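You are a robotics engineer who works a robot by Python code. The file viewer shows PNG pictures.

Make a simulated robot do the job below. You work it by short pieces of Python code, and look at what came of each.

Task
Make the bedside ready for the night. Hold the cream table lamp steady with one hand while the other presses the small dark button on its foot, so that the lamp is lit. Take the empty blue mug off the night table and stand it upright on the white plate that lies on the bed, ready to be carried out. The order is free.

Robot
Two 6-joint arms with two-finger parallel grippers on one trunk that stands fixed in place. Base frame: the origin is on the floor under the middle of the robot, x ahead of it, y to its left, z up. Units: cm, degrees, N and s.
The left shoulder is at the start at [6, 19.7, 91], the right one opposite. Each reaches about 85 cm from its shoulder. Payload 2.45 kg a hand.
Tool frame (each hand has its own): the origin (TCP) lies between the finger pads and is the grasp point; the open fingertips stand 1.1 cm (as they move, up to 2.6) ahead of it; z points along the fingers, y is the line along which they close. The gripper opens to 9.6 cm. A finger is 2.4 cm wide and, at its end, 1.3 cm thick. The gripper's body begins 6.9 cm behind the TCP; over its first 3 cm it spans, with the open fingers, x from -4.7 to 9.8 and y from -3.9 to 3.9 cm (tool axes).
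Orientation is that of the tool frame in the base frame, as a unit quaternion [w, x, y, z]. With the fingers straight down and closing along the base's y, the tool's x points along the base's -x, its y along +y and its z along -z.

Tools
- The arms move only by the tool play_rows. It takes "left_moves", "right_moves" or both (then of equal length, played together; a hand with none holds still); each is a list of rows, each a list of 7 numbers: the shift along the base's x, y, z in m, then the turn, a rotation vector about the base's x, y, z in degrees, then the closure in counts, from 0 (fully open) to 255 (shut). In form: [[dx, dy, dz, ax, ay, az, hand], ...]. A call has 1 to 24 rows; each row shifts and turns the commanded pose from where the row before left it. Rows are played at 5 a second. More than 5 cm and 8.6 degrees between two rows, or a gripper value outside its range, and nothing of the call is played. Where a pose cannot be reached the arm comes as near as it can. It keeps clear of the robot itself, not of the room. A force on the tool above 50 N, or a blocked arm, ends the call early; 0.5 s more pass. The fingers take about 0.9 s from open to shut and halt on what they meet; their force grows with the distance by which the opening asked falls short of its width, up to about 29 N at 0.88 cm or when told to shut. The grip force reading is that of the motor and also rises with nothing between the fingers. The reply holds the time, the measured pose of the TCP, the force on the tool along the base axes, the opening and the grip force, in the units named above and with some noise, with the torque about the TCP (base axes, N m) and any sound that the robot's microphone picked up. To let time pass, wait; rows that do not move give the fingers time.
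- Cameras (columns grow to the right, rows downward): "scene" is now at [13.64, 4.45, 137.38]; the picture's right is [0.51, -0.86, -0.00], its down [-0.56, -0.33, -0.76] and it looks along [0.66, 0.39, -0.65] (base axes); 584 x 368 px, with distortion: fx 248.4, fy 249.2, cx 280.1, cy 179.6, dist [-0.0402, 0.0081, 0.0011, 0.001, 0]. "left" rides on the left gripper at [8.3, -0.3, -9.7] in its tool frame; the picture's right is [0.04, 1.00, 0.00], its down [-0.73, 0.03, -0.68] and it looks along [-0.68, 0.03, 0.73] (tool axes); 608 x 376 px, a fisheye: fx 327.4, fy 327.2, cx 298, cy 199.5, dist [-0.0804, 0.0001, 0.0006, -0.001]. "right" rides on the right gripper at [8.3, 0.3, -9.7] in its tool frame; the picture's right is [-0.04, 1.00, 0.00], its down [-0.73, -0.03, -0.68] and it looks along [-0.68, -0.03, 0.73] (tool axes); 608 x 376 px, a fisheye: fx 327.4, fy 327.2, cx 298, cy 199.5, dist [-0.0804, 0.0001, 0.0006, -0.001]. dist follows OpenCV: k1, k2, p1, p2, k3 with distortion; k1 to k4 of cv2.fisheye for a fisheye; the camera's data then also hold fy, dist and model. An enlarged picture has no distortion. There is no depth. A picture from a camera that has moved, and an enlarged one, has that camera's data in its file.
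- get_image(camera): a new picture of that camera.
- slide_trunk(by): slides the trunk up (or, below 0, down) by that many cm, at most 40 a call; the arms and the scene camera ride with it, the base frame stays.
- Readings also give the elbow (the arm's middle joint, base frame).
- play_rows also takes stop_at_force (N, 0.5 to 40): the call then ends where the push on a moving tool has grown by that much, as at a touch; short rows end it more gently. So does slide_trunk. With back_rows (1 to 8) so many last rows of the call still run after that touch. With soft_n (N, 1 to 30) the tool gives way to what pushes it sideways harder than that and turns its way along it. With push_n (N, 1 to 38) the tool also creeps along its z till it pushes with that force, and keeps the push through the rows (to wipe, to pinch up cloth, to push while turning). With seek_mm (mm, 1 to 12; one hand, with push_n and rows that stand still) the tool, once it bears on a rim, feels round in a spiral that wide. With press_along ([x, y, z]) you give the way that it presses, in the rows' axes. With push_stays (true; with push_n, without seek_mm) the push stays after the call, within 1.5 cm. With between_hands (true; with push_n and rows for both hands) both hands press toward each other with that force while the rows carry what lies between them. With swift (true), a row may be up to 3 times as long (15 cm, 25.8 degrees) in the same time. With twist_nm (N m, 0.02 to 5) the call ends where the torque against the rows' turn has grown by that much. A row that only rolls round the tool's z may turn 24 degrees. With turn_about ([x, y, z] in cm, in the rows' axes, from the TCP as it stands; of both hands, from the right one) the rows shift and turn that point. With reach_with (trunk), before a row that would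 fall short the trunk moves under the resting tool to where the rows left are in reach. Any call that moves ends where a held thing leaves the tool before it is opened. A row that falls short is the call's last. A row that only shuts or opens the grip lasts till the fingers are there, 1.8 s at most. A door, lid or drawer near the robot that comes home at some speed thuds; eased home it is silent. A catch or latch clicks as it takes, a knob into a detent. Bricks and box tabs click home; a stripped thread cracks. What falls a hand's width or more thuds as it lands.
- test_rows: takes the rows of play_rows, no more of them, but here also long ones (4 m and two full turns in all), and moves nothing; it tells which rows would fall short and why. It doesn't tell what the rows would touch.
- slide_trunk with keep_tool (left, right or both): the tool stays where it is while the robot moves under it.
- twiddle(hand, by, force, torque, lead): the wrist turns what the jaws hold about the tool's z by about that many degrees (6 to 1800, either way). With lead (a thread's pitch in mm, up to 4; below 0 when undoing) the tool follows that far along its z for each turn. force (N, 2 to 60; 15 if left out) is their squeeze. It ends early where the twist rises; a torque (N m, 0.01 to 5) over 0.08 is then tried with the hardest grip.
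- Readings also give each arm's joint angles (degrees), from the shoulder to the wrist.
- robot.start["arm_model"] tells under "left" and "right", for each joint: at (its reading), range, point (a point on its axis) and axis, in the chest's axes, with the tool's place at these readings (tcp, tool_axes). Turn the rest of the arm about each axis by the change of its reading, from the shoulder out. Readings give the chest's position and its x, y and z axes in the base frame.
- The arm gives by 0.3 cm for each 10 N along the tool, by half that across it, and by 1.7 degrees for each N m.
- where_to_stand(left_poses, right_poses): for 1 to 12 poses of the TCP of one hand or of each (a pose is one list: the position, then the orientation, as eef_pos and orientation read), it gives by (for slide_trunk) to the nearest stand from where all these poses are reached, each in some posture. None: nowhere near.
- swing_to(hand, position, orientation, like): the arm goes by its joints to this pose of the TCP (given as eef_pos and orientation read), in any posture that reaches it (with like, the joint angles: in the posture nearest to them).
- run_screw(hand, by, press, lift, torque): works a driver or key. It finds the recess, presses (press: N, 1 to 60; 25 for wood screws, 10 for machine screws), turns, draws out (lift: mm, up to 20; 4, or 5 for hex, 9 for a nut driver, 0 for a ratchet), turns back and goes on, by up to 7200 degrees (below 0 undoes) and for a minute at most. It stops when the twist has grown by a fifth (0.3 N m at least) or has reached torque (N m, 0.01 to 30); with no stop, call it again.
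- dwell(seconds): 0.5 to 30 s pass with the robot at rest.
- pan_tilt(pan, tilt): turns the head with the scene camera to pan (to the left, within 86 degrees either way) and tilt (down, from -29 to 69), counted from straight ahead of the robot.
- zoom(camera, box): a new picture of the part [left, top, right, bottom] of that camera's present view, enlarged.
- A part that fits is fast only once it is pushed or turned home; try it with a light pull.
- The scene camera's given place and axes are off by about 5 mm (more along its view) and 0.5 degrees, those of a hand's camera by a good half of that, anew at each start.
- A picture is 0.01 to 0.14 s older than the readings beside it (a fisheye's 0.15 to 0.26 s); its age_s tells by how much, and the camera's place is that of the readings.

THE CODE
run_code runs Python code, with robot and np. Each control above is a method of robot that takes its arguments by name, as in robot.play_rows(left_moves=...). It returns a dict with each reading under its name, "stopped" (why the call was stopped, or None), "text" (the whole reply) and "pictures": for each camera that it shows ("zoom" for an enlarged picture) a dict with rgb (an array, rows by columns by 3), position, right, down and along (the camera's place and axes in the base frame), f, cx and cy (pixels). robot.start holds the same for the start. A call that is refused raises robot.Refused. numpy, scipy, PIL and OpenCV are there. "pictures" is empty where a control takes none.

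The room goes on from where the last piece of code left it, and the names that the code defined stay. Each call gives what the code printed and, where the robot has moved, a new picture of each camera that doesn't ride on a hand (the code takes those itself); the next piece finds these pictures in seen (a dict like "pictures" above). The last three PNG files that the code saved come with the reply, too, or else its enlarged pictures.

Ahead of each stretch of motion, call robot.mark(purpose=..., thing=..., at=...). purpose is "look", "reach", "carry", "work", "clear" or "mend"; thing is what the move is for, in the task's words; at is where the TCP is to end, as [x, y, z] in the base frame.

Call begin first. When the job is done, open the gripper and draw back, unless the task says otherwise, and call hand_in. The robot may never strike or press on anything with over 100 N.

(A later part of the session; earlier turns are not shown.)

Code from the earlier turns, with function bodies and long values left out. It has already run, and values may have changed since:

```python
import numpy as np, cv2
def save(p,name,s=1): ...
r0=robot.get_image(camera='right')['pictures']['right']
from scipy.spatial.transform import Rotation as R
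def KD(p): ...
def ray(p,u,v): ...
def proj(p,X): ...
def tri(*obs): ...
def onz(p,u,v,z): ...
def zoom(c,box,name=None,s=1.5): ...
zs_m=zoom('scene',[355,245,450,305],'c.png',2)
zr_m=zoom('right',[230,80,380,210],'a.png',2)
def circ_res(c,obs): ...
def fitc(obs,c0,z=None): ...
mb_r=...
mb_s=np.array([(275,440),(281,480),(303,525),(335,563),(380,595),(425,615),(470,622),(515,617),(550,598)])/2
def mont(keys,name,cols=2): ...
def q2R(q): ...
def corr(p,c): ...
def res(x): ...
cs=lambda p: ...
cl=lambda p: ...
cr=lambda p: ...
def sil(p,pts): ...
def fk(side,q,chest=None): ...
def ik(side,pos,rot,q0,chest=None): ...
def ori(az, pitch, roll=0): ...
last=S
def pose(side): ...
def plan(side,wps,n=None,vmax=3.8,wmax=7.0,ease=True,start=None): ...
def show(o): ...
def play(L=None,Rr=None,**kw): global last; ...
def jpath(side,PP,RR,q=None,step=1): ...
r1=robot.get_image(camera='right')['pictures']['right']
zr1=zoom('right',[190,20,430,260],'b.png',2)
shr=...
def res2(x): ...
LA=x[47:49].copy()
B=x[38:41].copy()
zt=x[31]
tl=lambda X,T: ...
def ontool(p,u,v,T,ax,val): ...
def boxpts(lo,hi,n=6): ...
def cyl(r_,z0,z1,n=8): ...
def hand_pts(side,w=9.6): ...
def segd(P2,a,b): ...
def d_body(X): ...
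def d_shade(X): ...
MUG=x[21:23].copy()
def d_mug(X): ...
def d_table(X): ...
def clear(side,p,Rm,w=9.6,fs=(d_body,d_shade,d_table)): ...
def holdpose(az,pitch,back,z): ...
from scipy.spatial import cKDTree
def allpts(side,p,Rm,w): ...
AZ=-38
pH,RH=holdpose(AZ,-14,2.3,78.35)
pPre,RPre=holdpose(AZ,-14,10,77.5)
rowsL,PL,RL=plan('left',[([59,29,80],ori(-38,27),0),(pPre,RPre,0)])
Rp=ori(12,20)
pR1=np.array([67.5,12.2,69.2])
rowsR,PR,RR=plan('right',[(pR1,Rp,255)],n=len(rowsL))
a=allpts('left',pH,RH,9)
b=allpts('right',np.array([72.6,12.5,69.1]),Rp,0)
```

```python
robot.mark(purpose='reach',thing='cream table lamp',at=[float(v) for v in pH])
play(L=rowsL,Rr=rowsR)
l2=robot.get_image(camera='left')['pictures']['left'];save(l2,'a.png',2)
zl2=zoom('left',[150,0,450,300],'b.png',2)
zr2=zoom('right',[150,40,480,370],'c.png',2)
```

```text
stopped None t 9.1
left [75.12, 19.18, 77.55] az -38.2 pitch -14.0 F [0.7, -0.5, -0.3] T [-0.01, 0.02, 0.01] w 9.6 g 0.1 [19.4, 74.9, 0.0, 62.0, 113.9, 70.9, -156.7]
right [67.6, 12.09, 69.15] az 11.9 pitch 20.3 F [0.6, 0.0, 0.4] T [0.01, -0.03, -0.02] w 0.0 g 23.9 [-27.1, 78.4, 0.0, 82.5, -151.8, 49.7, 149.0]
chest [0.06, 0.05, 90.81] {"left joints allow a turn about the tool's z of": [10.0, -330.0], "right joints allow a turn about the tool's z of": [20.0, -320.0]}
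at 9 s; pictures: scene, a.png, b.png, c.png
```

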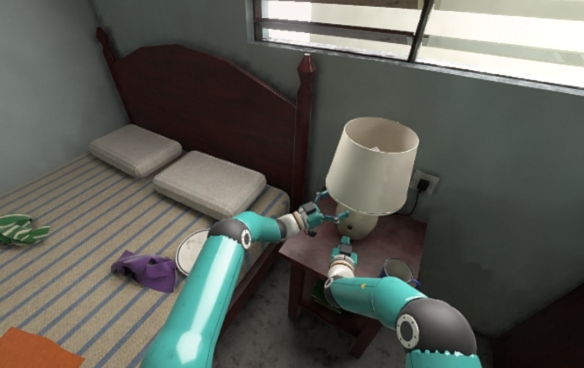

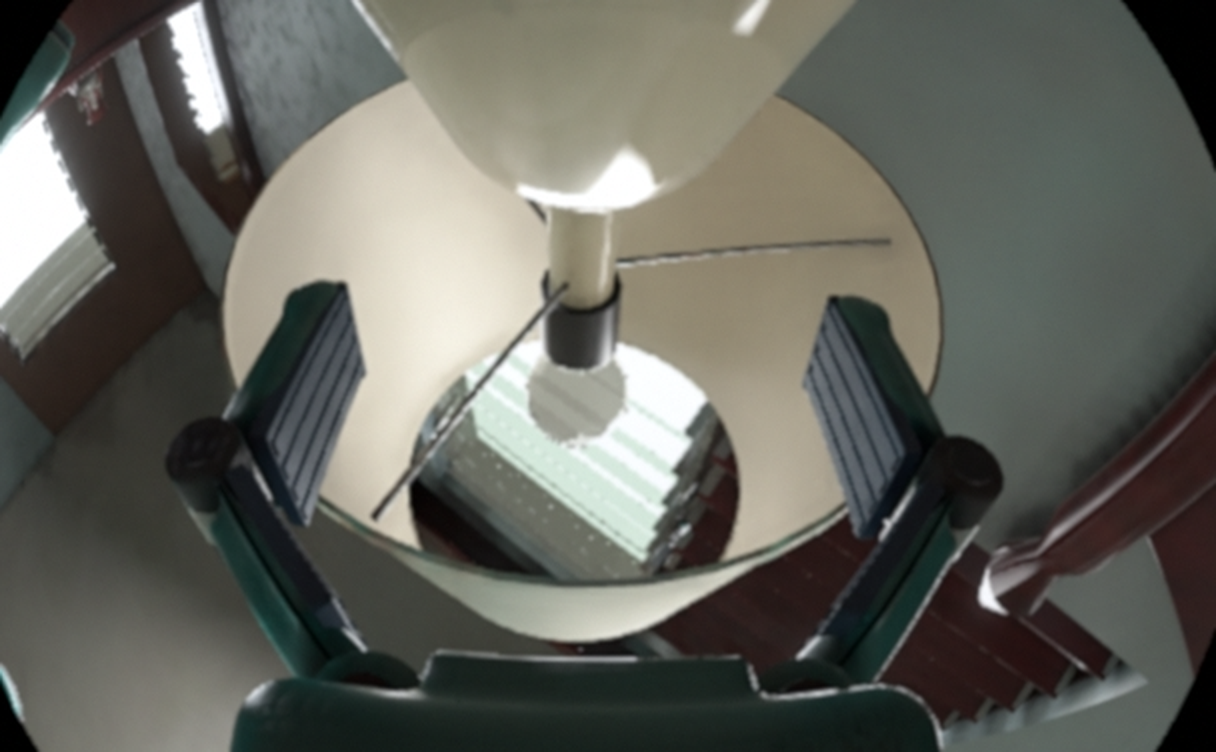

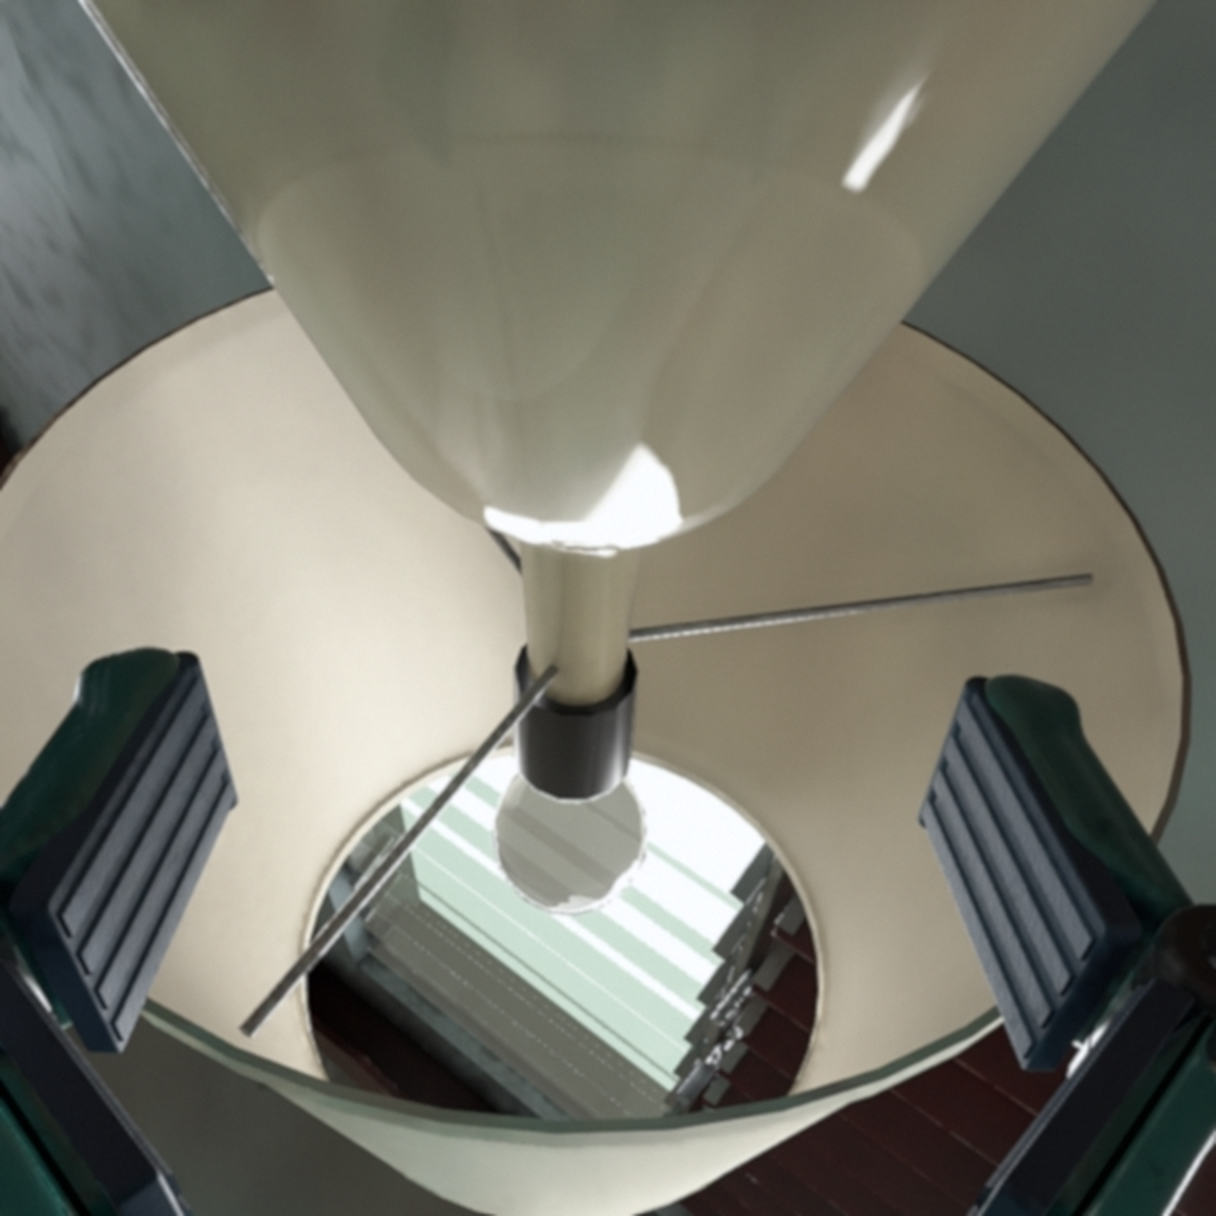

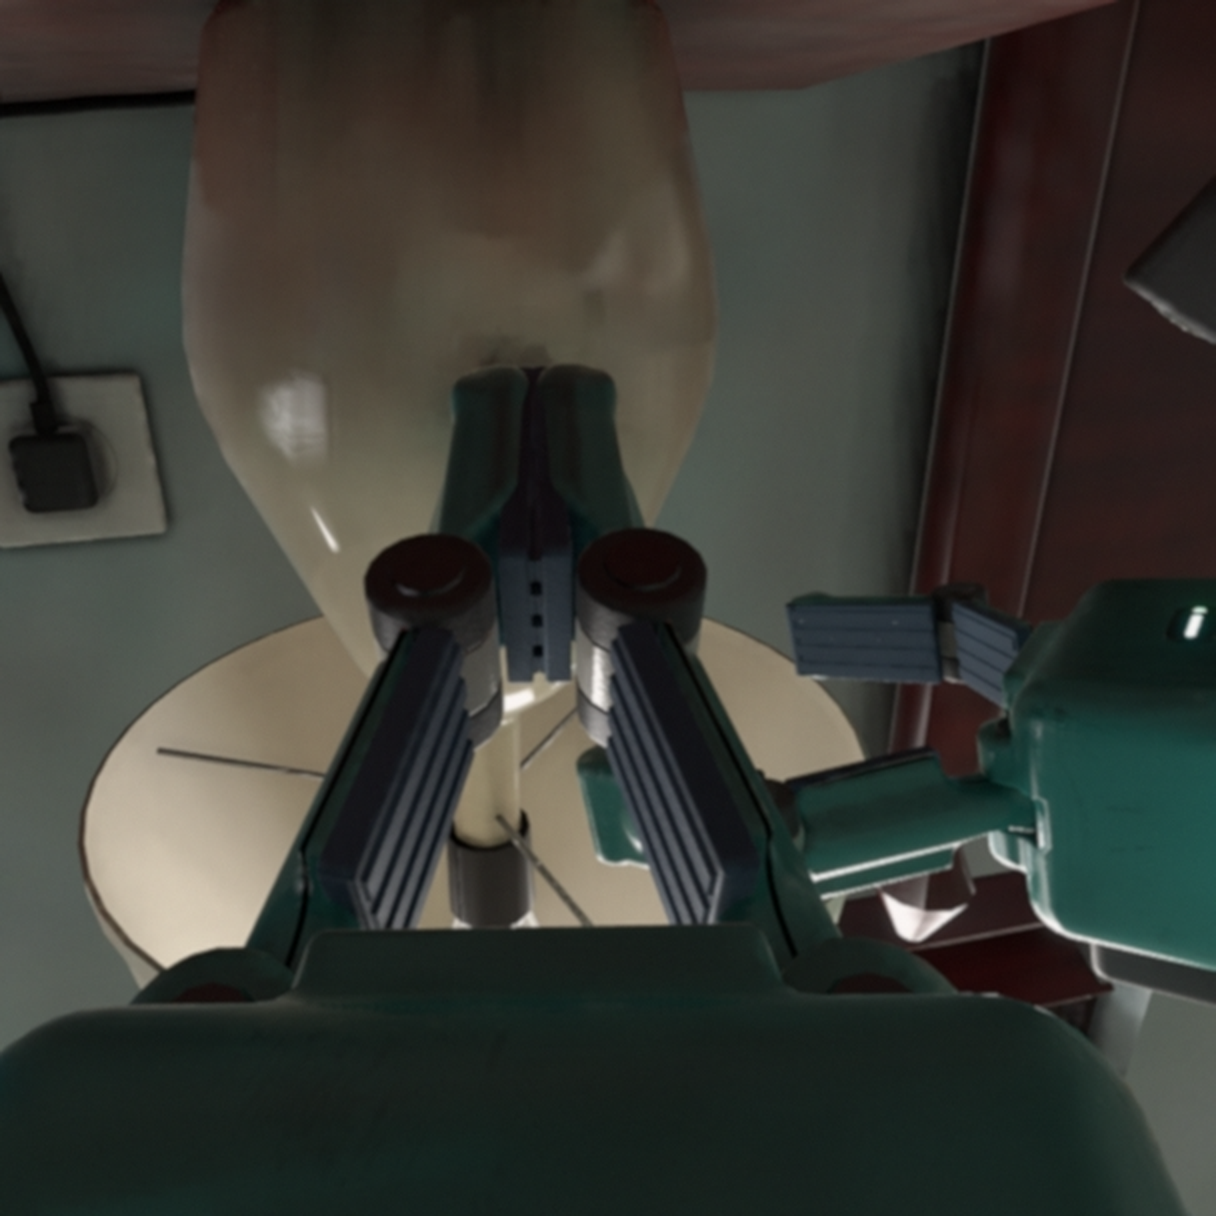

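```python
TL2=pose('left')
for nm,f in (('raw',lambda p:p),('corr',cl)):
    p=f(zl2)
    print(nm,'pads',[ontool(p,u/2,v/2,TL2,0,xx) for u,v,xx in [(196,656,1.2),(968,682,1.2),(238,801,-1.2),(919,821,-1.2)]])
    O,d=ray(p,580/2,580/2);t=((LA-O[:2])@d[:2])/(d[:2]@d[:2]);X=O+t*d;print('stem',X,tl(X,TL2))
    sil(p,[(80,0),(180,150),(272,288),(380,440),(1155,0),(1030,160),(902,322),(780,465)])
print('socket',tri((cl(zl2),577/2,668/2),(cr(zr1),517/2,1133/2)))
print('spoke end',tri((cl(zl2),1091/2,578/2),(cr(zr1),750/2,922/2)))
shl=np.array([(20,462),(110,372),(220,307),(960,352),(1080,450),(1160,565),(1190,700),(1170,815),(930,1050),(780,1105),(600,1122),(420,1105),(250,1052)])/2
print(fitc([(cl(zl2),shl),(cr(zr1),shr)],[83,13,82,13]))
```

```text
raw pads [array([ 1.2 , -5.27,  1.36]), array([1.2 , 4.99, 1.34]), array([-1.2 , -5.2 ,  1.24]), array([-1.2 ,  4.94,  1.23])]
stem [82.89 12.77 82.75] [-2.6  -0.24 11.03]
(80, 0) r 7.09 z 71.6
(180, 150) r 6.43 z 73.4
(272, 288) r 5.63 z 75.5
(380, 440) r 4.31 z 78.6
(1155, 0) r 6.83 z 71.0
(1030, 160) r 6.09 z 72.9
(902, 322) r 5.06 z 75.6
(780, 465) r 3.62 z 78.9
corr pads [array([ 1.2 , -4.83,  0.95]), array([1.2 , 4.95, 0.92]), array([-1.2 , -4.81,  0.97]), array([-1.2 ,  4.96,  0.93])]
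stem [83.07 12.99 83.14] [-2.98  0.04 11.13]
(80, 0) r 6.86 z 72.1
(180, 150) r 6.19 z 73.8
(272, 288) r 5.38 z 75.9
(380, 440) r 4.05 z 79.1
(1155, 0) r 7.01 z 71.3
(1030, 160) r 6.29 z 73.3
(902, 322) r 5.29 z 75.9
(780, 465) r 3.88 z 79.2
socket (array([83.08, 13.  , 86.08]), [0.015609314425133044, 0.015609314425143891])
spoke end (array([91.51, 22.19, 83.29]), [0.0033876692668724237, 0.0033876692668794697])
(array([83.1 , 13.05, 81.97, 13.08]), np.float64(0.08792335601829812))
at 9 s; pictures: none, as the robot has not moved
```

```python
pH,RH=holdpose(AZ,-14,2.2,78.35)
rowsL,PL,RL=plan('left',[(pH,RH,0)],n=10)
for i in range(0,11,2): print(clear('left',PL[i],RL[i]))
play(L=rowsL,stop_at_force=4)
zl3=zoom('left',[100,0,500,376],'b.png',2)
zr3=zoom('right',[150,40,480,370],'c.png',2)
zs3=zoom('scene',[285,170,415,260],'a.png',2)
```

```text
{'d_body': [(4.62, 'pads'), (7.48, 'hinge'), (8.0, 'link')], 'd_shade': [(3.36, 'pads')], 'd_table': [(3.99, 'cam')]}
{'d_body': [(3.87, 'pads'), (6.66, 'hinge'), (7.17, 'link')], 'd_shade': [(3.38, 'hinge')], 'd_table': [(4.1, 'cam')]}
{'d_body': [(2.47, 'pads'), (5.1, 'hinge'), (5.57, 'link')], 'd_shade': [(3.16, 'box')], 'd_table': [(4.3, 'cam')]}
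{'d_body': [(1.27, 'pads'), (3.63, 'hinge'), (3.74, 'cam')], 'd_shade': [(1.5, 'box')], 'd_table': [(4.5, 'cam')]}
{'d_body': [(0.45, 'pads'), (1.77, 'cam'), (2.28, 'hinge')], 'd_shade': [(1.24, 'box')], 'd_table': [(4.7, 'cam')]}
{'d_body': [(0.25, 'pads'), (0.79, 'cam'), (1.68, 'hinge')], 'd_shade': [(1.42, 'box')], 'd_table': [(4.8, 'cam')]}
stopped None t 13.1
left [81.11, 14.51, 78.47] az -37.8 pitch -14.2 F [-0.7, -0.9, -0.3] T [-0.05, -0.05, 0.03] w 9.6 g 0.2 [13.1, 87.7, 0.0, 33.6, 112.6, 60.1, -143.8]
right [67.6, 12.09, 69.15] az 11.9 pitch 20.3 F [-0.6, -0.3, -0.3] T [0.01, 0.03, -0.05] w 0.0 g 23.5 [-27.1, 78.4, 0.0, 82.5, -151.8, 49.7, 149.0]
chest [0.06, 0.05, 90.81] {"left joints allow a turn about the tool's z of": [30.0, -310.0]}
at 13 s; pictures: scene, b.png, c.png, a.png
```

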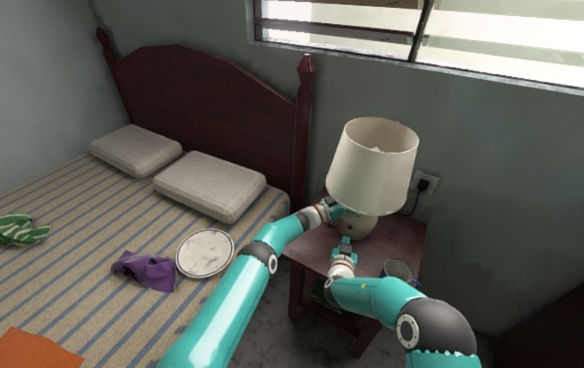

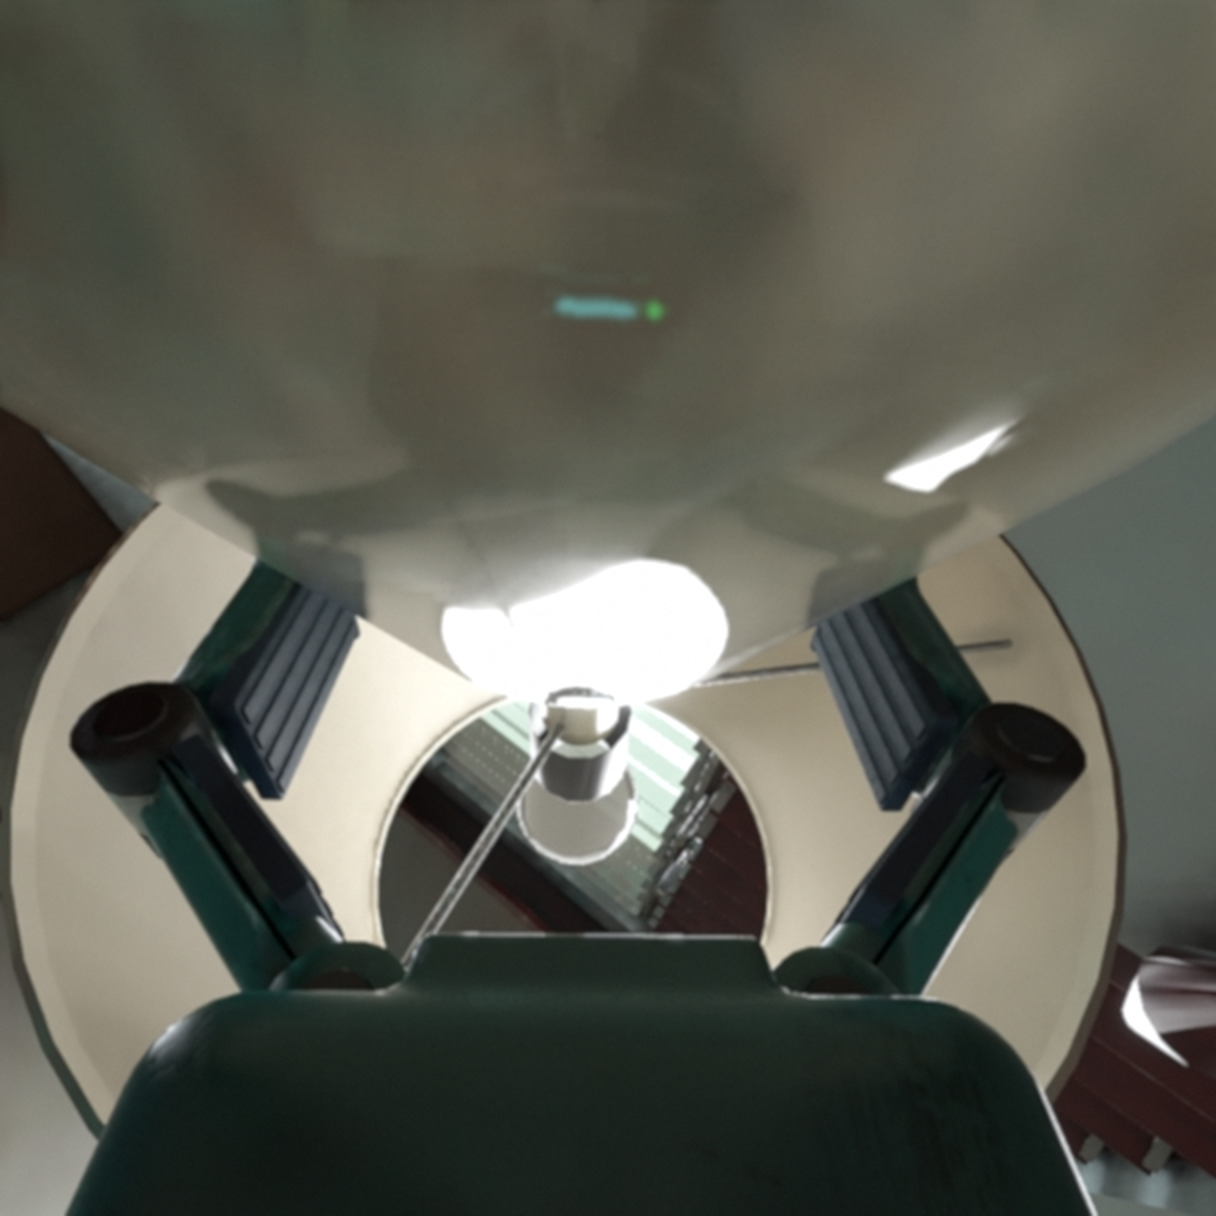

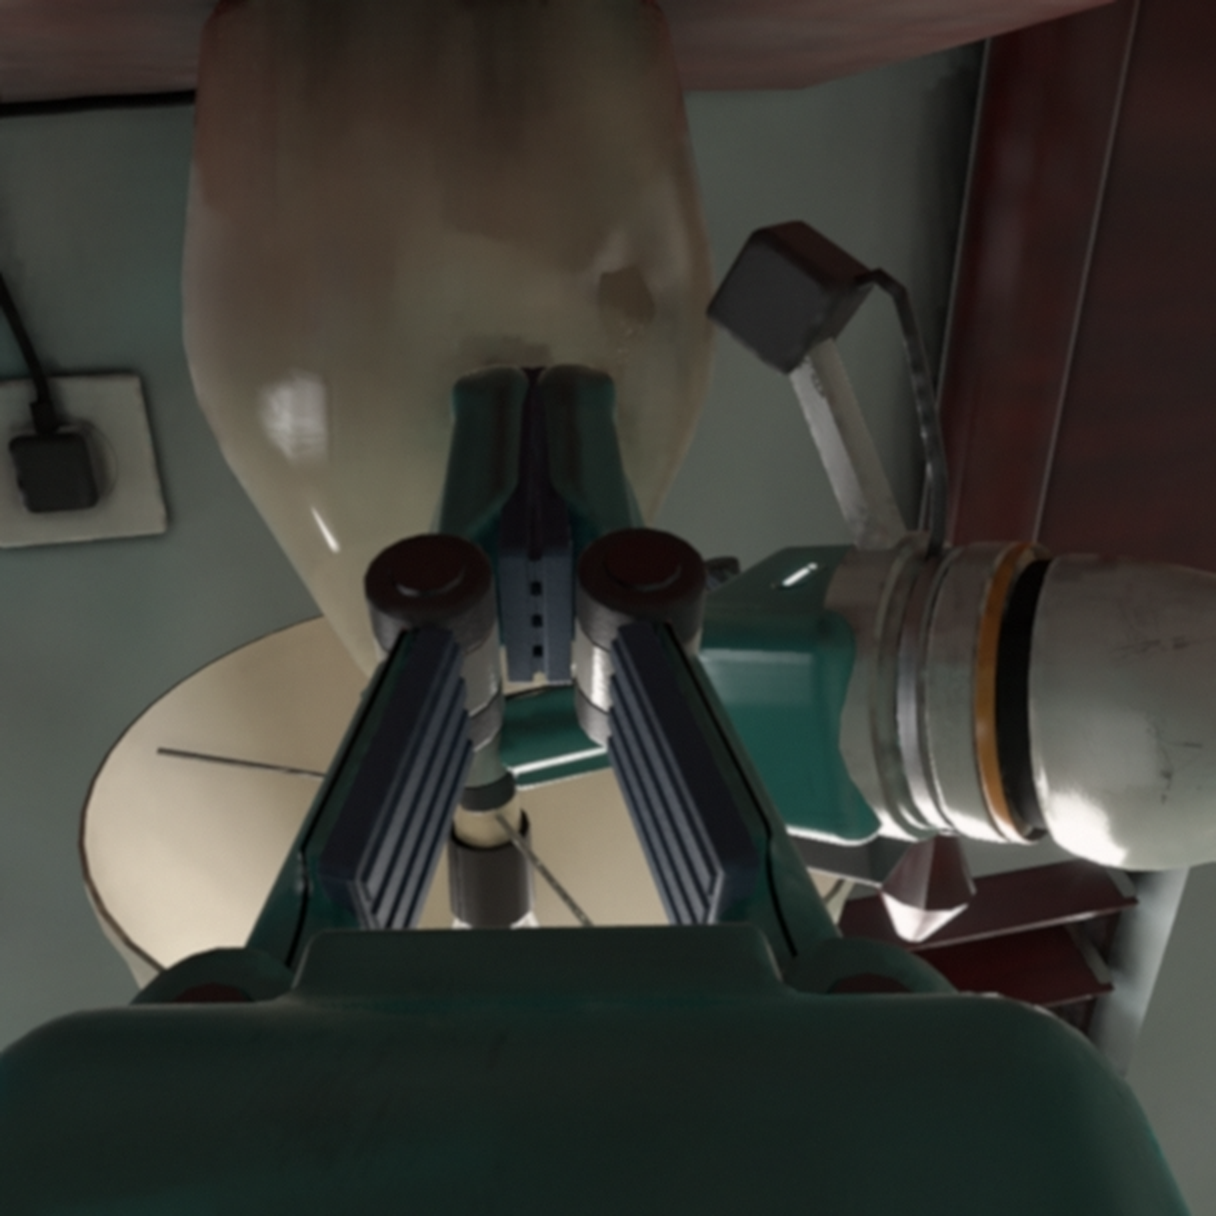

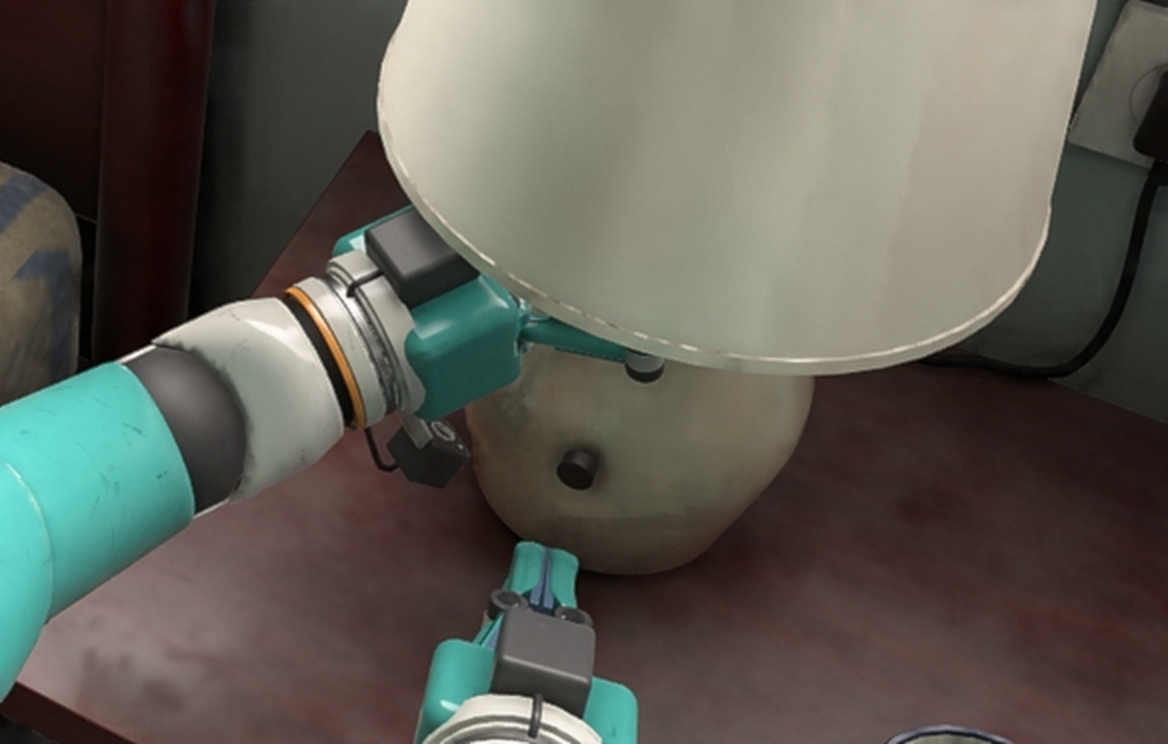

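```python
robot.mark(purpose='work',thing='cream table lamp (hold steady)',at=[float(v) for v in pH])
play(L=[[0,0,0,0,0,0,g] for g in (16,32,32)])
print(last['text'])
zs4=zoom('scene',[285,170,415,260],'a.png',2)
```

```text
stopped None t 14.3
left [81.2, 14.38, 78.46] az -38.1 pitch -14.0 F [-2.5, -2.5, 0.0] T [0.01, 0.08, -0.24] w 8.71 g 8.4 [13.1, 87.6, 0.0, 33.8, 112.4, 60.1, -143.6]
right [67.59, 12.09, 69.15] az 11.9 pitch 20.3 F [-0.1, 0.8, 0.1] T [0.02, 0.0, 0.01] w 0.0 g 23.6 [-27.1, 78.4, 0.0, 82.5, -151.8, 49.7, 149.0]
chest [0.05, 0.04, 90.81] {'left_mean force': [-1.2, -0.58, -0.03], 'right_mean force': [0.17, 0.03, -0.12], "left joints allow a turn about the tool's z of": [30.0, -310.0]}
clock: 14.3
left_eef_pos: [81.2, 14.38, 78.46]
left_orientation: [0.745, 0.201, 0.582, -0.257]
left_ft_force: [-2.5, -2.5, 0.0]
left_mean force: [-1.2, -0.58, -0.03]
left_ft_torque: [0.01, 0.08, -0.24]
left_width: 8.71
left_grasp_force: 8.4
left_joint angles: [13.1, 87.6, 0.0, 33.8, 112.4, 60.1, -143.6]
left_elbow: [38.65, 26.01, 86.33]
right_eef_pos: [67.59, 12.09, 69.15]
right_orientation: [0.568, -0.085, 0.816, 0.059]
right_ft_force: [-0.1, 0.8, 0.1]
right_mean force: [0.17, 0.03, -0.12]
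right_ft_torque: [0.02, 0.0, 0.01]
right_width: 0.0
right_grasp_force: 23.6
right_joint angles: [-27.1, 78.4, 0.0, 82.5, -151.8, 49.7, 149.0]
right_elbow: [35.71, -6.55, 99.41]
left joints allow a turn about the tool's z of: [30.0, -310.0]
trunk travel left (down, up): [-38.5, 20.5]
chest position: [0.05, 0.04, 90.81]
chest axes: [[1.0, 0.0, -0.0008], [0.0, 1.0, 0.0001], [0.0008, -0.0001, 1.0]]
head pan, tilt: [30.5, 40.2]
at 14 s; pictures: scene, a.png
```

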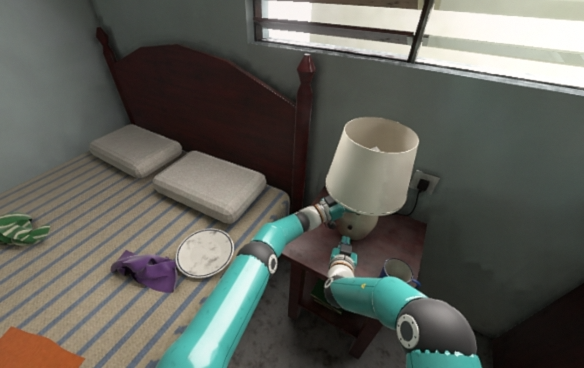

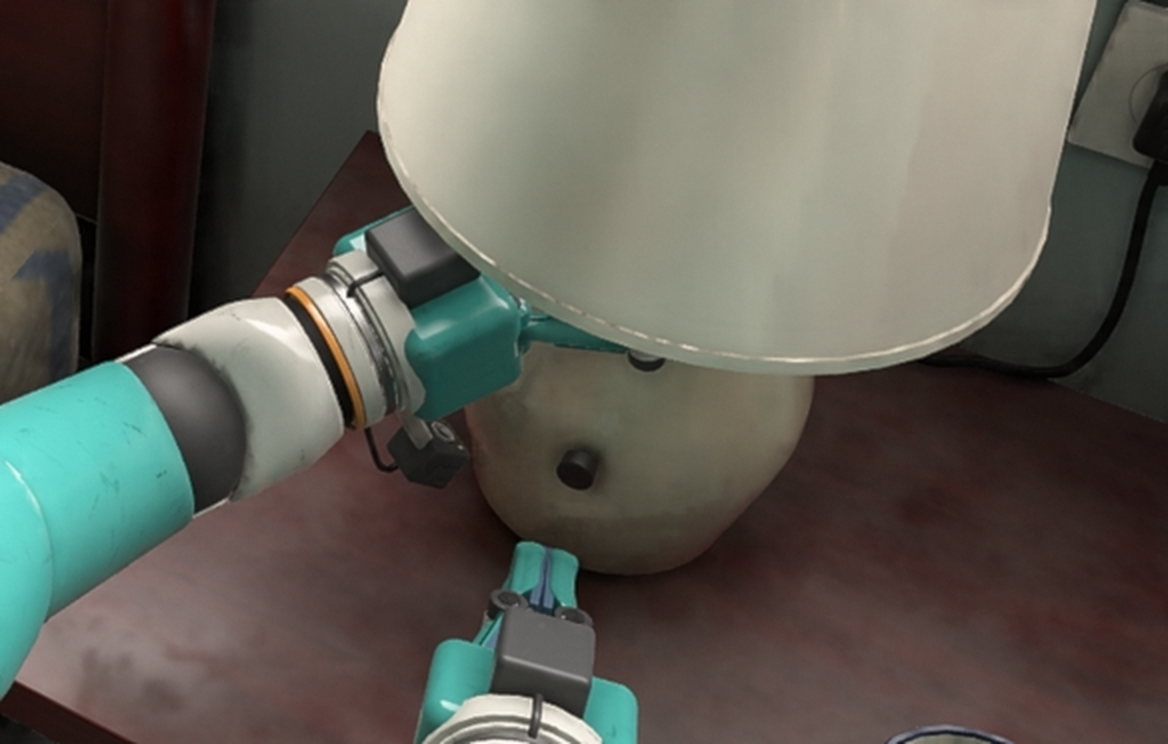

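```python
tip=np.array([-1.05,0,2.5])
pTouch=B+[0,-.1,.2]-Rp.apply(tip);print(pTouch)
robot.mark(purpose='reach',thing='small dark button on the lamp',at=[float(v) for v in pTouch])
rowsR,PR,RR=plan('right',[(pTouch-[1,0,0],Rp,255)],n=5)
play(L=[[0,0,0,0,0,0,46]]*5,Rr=rowsR)
zs5=zoom('scene',[305,198,400,258],'a.png',2)
zr5=zoom('right',[150,40,480,370],'c.png',1.5)
```

```text
[72.   12.35 69.29]
stopped None t 15.7
left [81.2, 14.4, 78.45] az -37.8 pitch -14.0 F [-1.7, -2.7, -0.5] T [-0.01, -0.03, 0.1] w 8.71 g 28.4 [13.0, 87.1, 0.0, 34.8, 112.9, 60.1, -144.4]
right [71.0, 12.47, 69.42] az 12.6 pitch 19.8 F [0.5, 0.5, -0.5] T [0.0, 0.04, 0.01] w 0.0 g 23.3 [-25.4, 81.4, 0.0, 72.6, -151.6, 43.6, 145.4]
chest [0.08, 0.04, 90.81] {"left joints allow a turn about the tool's z of": [30.0, -310.0], "right joints allow a turn about the tool's z of": [20.0, -310.0]}
at 16 s; pictures: scene, a.png, c.png
```

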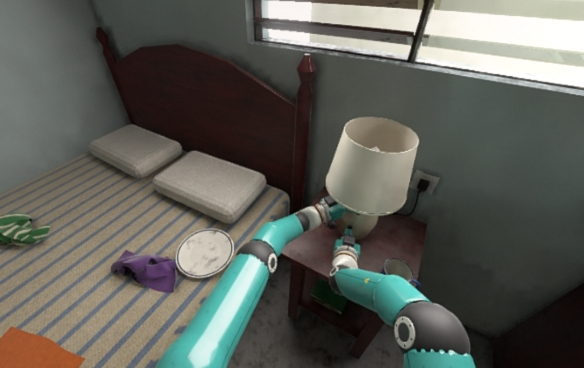

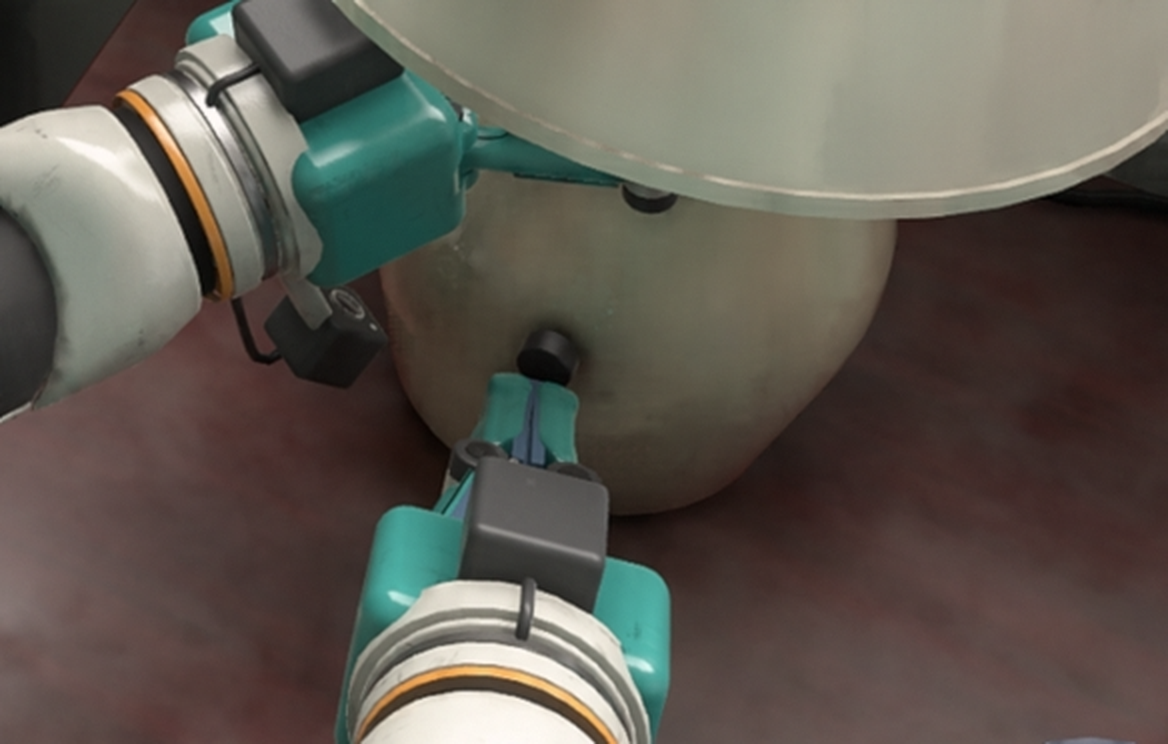

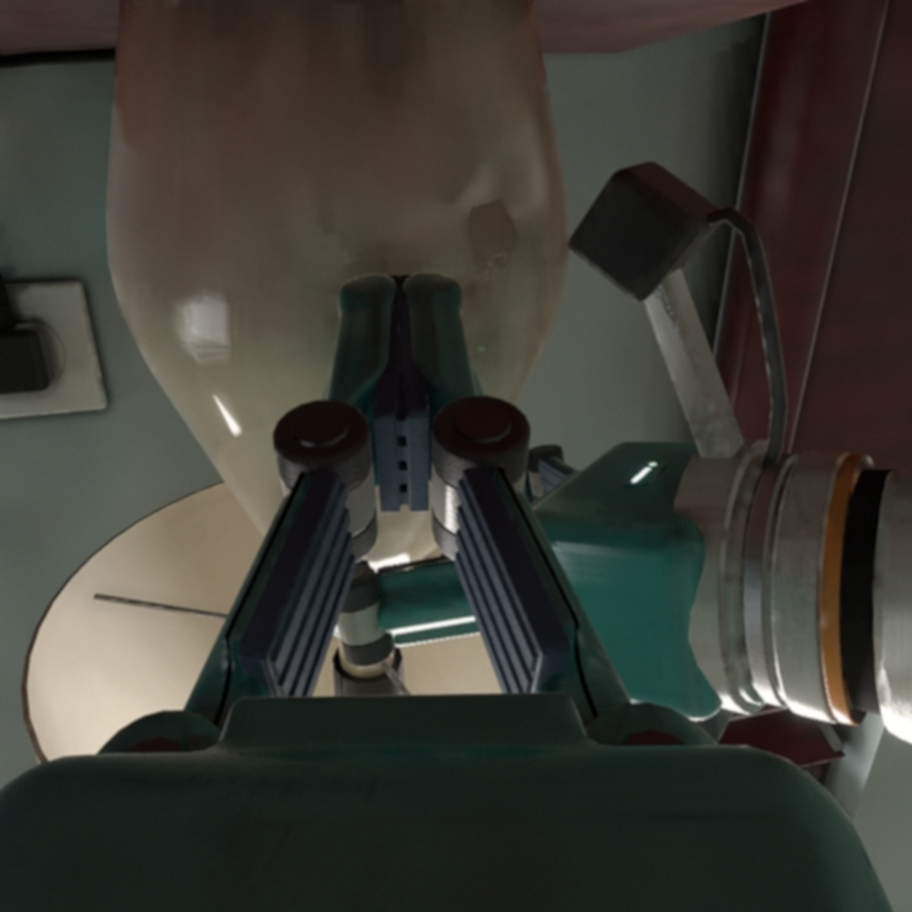

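```python
robot.mark(purpose='work',thing='small dark button on the lamp',at=[float(v) for v in pTouch+[.6,0,0]])
rows=[[.004,0,-.0007,0,0,0,255]]*2+[[.0015,0,0,0,0,0,255]]*9
play(Rr=rows,stop_at_force=10)
print(last['text'])
zs6=zoom('scene',[305,198,400,258],'a.png',2)
l6=robot.get_image(camera='left')['pictures']['left'];save(l6,'b.png',1.5)
```

```text
stopped stopped in row 7 (right hand): the force on the tool changed by as much as was asked; the commanded pose now lies on the row's line, as far along as the tool got t 17.6
left [81.23, 14.42, 78.46] az -37.8 pitch -14.0 F [-2.9, -0.7, 0.1] T [0.03, 0.04, -0.03] w 8.68 g 28.4 [13.0, 87.4, 0.0, 34.1, 112.7, 59.9, -143.9]
right [71.88, 12.59, 69.06] az 12.5 pitch 19.8 F [-1.3, -0.1, 0.2] T [-0.01, -0.01, -0.01] w 0.0 g 23.8 [-25.0, 82.7, 0.0, 69.6, -151.3, 41.8, 144.4]
chest [0.03, 0.05, 90.81] {"right joints allow a turn about the tool's z of": [20.0, -310.0], 'heard': 'click', 'stopped in row 7 (right hand)': "the force on the tool changed by as much as was asked; the commanded pose now lies on the row's line, as far along as the tool got"}
clock: 17.6
left_eef_pos: [81.23, 14.42, 78.46]
left_orientation: [0.746, 0.2, 0.582, -0.255]
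left_ft_force: [-2.9, -0.7, 0.1]
left_ft_torque: [0.03, 0.04, -0.03]
left_width: 8.68
left_grasp_force: 28.4
left_joint angles: [13.0, 87.4, 0.0, 34.1, 112.7, 59.9, -143.9]
left_elbow: [38.79, 26.01, 86.42]
right_eef_pos: [71.88, 12.59, 69.06]
right_orientation: [0.572, -0.091, 0.813, 0.061]
right_ft_force: [-1.3, -0.1, 0.2]
right_ft_torque: [-0.01, -0.01, -0.01]
right_width: 0.0
right_grasp_force: 23.8
right_joint angles: [-25.0, 82.7, 0.0, 69.6, -151.3, 41.8, 144.4]
right_elbow: [36.48, -6.66, 96.76]
right joints allow a turn about the tool's z of: [20.0, -310.0]
trunk travel left (down, up): [-38.5, 20.5]
chest position: [0.03, 0.05, 90.81]
chest axes: [[1.0, 0.0, -0.0005], [0.0, 1.0, 0.0], [0.0005, 0.0, 1.0]]
head pan, tilt: [30.5, 40.2]
heard: click
stopped in row 7 (right hand): the force on the tool changed by as much as was asked; the commanded pose now lies on the row's line, as far along as the tool got
at 18 s; pictures: scene, a.png, b.png
```

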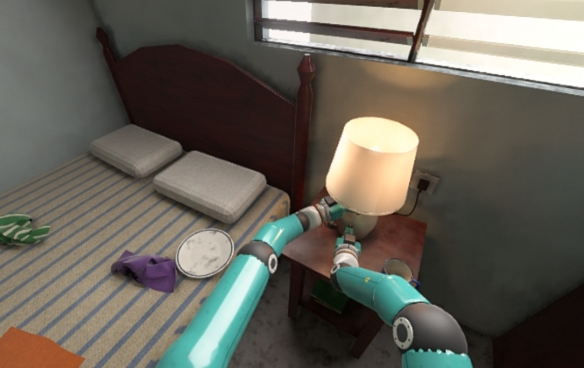

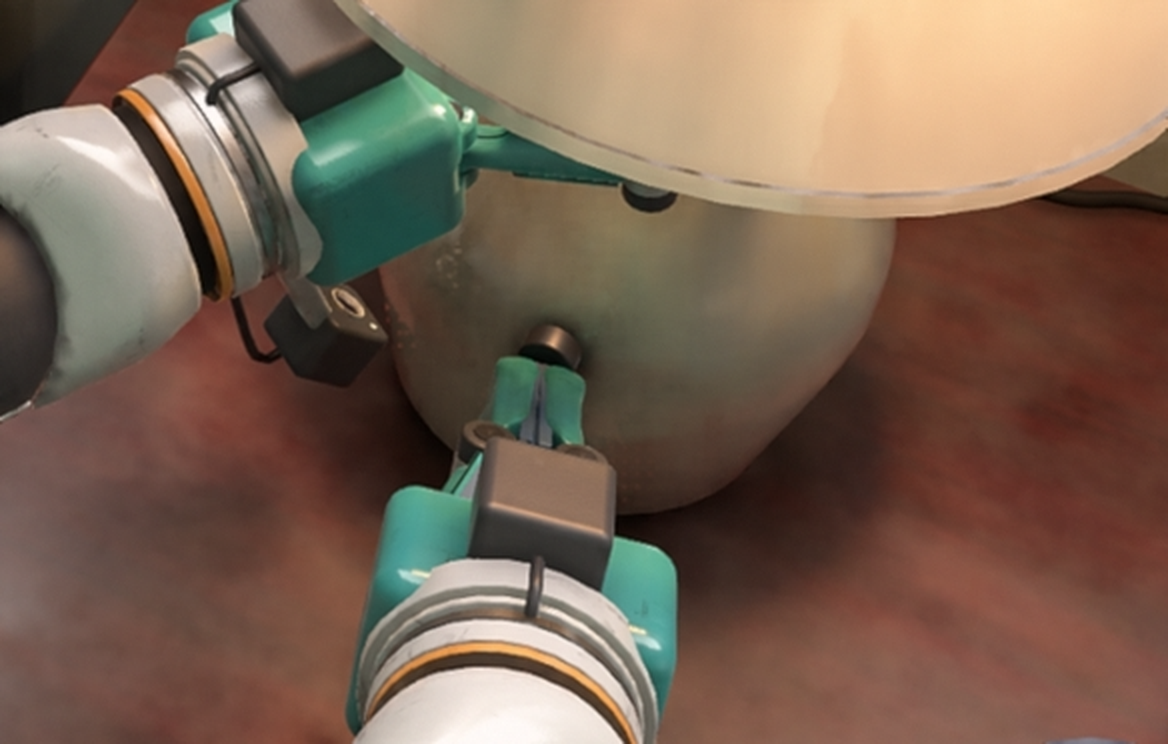

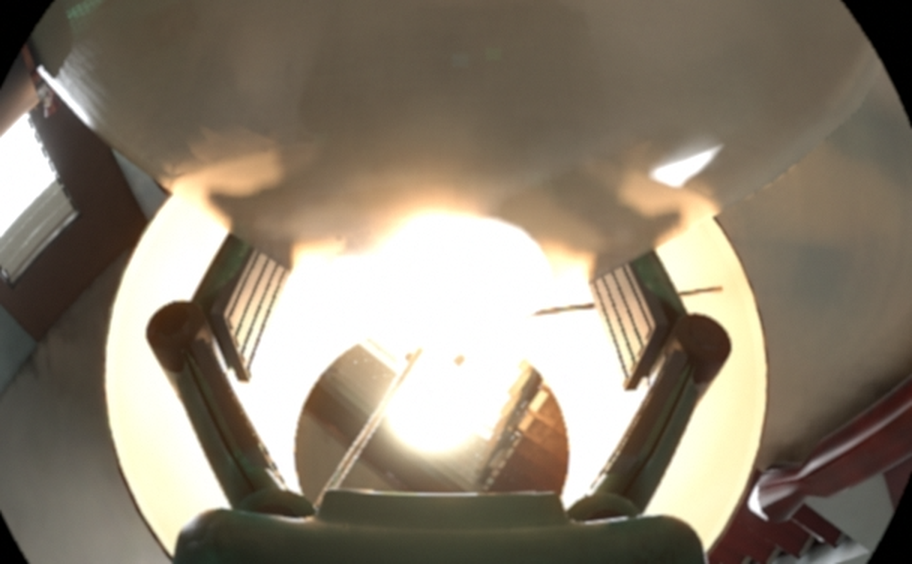

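```python
print('handle',tri((cr(zr_m),215/2,737/2),(cs(zs_m),765/2,465/2)),onz(cr(zr_m),345/2,735/2,67),onz(cr(zr_m),215/2,737/2,67))
print('cabinet floor corners',onz(cr(r0),178/1.5,50/1.5,0),onz(cr(r0),218/1.5,215/1.5,0))
print('mug bottom',fitc([(cr(zr_m),mb_r),(cs(zs_m),mb_s)],[66,-5,60,4],zt+.3))
_LA=LA;LA=MUG
sil(cr(zr_m),[(420,375),(398,470),(372,630),(897,355),(935,480),(972,610)]);sil(cr(r1),[(177,20),(172,100),(171,195),(176,210)])
LA=_LA
pL,RLn=pose('left');pR,RRn=pose('right')
n=22
rowsR,PR,RR=plan('right',[([63,10.8,71],ori(12,22),255),([50,-2,79],ori(10,45),100),([42,-22,84],ori(5,70),0)],n=n)
pOut,ROut=holdpose(AZ,-14,13,77.2)
rL,PL,RL=plan('left',[(pOut,ROut,0)],n=11)
for r_ in rL: r_[6]=0.
rowsL=[[0,0,0,0,0,0,46]]*7+[[0,0,0,0,0,0,0]]*4+rL
PL=np.r_[[pL]*11,PL];RL=R.concatenate([RLn]*11+[RL[i] for i in range(12)])
jpath('right',PR,RR,step=2)
for i in range(0,n+1):
    w=9.6*(1-rowsR[max(i-1,0)][6]/255)
    a=allpts('left',PL[i],RL[i],9.6);b=allpts('right',PR[i],RR[i],w)
    print(i,'hh %.1f'%cKDTree(a).query(b)[0].min(),'L shade %.1f body %.1f table %.1f'%(d_shade(a).min(),d_body(a).min(),d_table(a).min()),'R table %.1f mug %.1f'%(d_table(b).min(),d_mug(b).min()))
print(np.abs(np.array(rowsR)[:,:6]).max(0))
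print(robot.test_rows(left_moves=rowsL,right_moves=rowsR)['text'])
zs7=zoom('scene',[100,210,250,305],'a.png',2)
```

```text
handle (array([ 67.6 , -11.25,  66.25]), [0.03403992525058994, 0.03403992525059803]) [67.14 -9.35 67.  ] [ 67.11 -11.08  67.  ]
cabinet floor corners [ 59.88 -64.22  -0.  ] [104.15 -64.84  -0.  ]
mug bottom (array([66.98, -4.93, 60.15,  3.88]), np.float64(0.029266630388067715))
(420, 375) r 3.76 z 58.2
(398, 470) r 3.96 z 61.3
(372, 630) r 4.10 z 65.7
(897, 355) r 3.82 z 58.9
(935, 480) r 3.97 z 62.8
(972, 610) r 4.06 z 66.3
(177, 20) r 3.83 z 61.8
(172, 100) r 3.93 z 64.8
(171, 195) r 3.94 z 68.1
(176, 210) r 4.10 z 68.6
0 [71.88 12.59 69.06] [ -25.   83.   69. -151.   42.  144.] 0.0 [37. -7. 96. 52.  8. 77.]
2 [70.49 12.49 69.27] [ -26.   81.   73. -151.   44.  146.] 0.0 [36. -7. 97. 50.  8. 77.]
4 [66.49 11.82 70.04] [ -28.   76.   86. -151.   50.  149.] 0.0 [ 36.  -7. 101.  46.   7.  78.]
6 [61.58 10.2  71.54] [ -30.   69.  100. -149.   54.  152.] 0.0 [ 34.  -7. 105.  42.   6.  81.]
8 [57.27  7.14 73.87] [ -31.   59.  113. -144.   50.  151.] 0.0 [ 32. -10. 110.  39.   3.  85.]
10 [53.46  2.97 76.54] [ -31.   47.  123. -139.   44.  147.] 0.0 [ 29. -14. 115.  36.  -0.  90.]
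12 [50.29 -1.53 78.81] [ -28.   36.  130. -131.   36.  138.] 0.0 [ 26. -18. 118.  35.  -4.  94.]
14 [47.65 -6.11 80.46] [ -25.   27.  135. -118.   28.  123.] 0.0 [ 23. -22. 120.  34.  -8.  98.]
16 [ 45.29 -11.17  81.93] [-19.  18. 136. -94.  23.  95.] 0.0 [ 19. -26. 121.  33. -13. 101.]
18 [ 43.35 -16.63  83.15] [-12.  10. 136. -63.  23.  58.] 0.0 [ 15. -29. 122.  34. -18. 103.]
20 [ 42.29 -20.63  83.81] [ -6.   7. 134. -46.  27.  36.] 0.0 [ 13. -30. 122.  34. -21. 104.]
22 [ 42. -22.  84.] [ -4.   6. 132. -42.  28.  30.] 0.0 [ 13. -31. 122.  34. -23. 105.]
0 hh 2.8 L shade 1.3 body 0.3 table 4.9 R table 2.2 mug 8.0
1 hh 3.0 L shade 1.3 body 0.3 table 4.9 R table 2.4 mug 8.0
2 hh 3.6 L shade 1.3 body 0.3 table 4.9 R table 3.0 mug 8.2
3 hh 4.6 L shade 1.3 body 0.3 table 4.9 R table 4.1 mug 8.5
4 hh 5.4 L shade 1.3 body 0.3 table 4.9 R table 5.7 mug 9.2
5 hh 6.8 L shade 1.3 body 0.3 table 4.9 R table 8.2 mug 10.0
6 hh 8.6 L shade 1.3 body 0.3 table 4.9 R table 9.5 mug 10.0
7 hh 10.4 L shade 1.3 body 0.3 table 4.9 R table 10.5 mug 9.3
8 hh 12.4 L shade 1.3 body 0.3 table 4.9 R table 11.7 mug 8.9
9 hh 14.7 L shade 1.3 body 0.3 table 4.9 R table 13.1 mug 9.1
10 hh 17.3 L shade 1.3 body 0.3 table 4.9 R table 14.7 mug 10.0
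11 hh 20.0 L shade 1.3 body 0.3 table 4.9 R table 16.5 mug 11.5
12 hh 22.6 L shade 1.2 body 0.4 table 4.9 R table 18.1 mug 13.2
13 hh 24.6 L shade 1.1 body 0.6 table 4.8 R table 19.5 mug 15.0
14 hh 26.5 L shade 1.1 body 1.1 table 4.6 R table 21.0 mug 16.9
15 hh 28.6 L shade 2.0 body 1.7 table 4.5 R table 22.5 mug 18.8
16 hh 30.8 L shade 3.1 body 2.5 table 4.4 R table 24.1 mug 20.3
17 hh 33.3 L shade 3.3 body 3.3 table 4.2 R table 25.7 mug 21.9
18 hh 35.8 L shade 3.5 body 4.2 table 4.1 R table 26.8 mug 23.5
19 hh 37.9 L shade 3.3 body 5.1 table 3.9 R table 27.7 mug 24.8
20 hh 39.5 L shade 3.2 body 6.1 table 3.8 R table 28.3 mug 25.8
21 hh 40.5 L shade 3.2 body 6.8 table 3.7 R table 28.7 mug 26.4
22 hh 40.8 L shade 3.3 body 7.0 table 3.7 R table 28.8 mug 26.6
[0.03 0.03 0.01 0.64 3.3  0.65]
every row is in reach
at 18 s; pictures: scene, a.png
```

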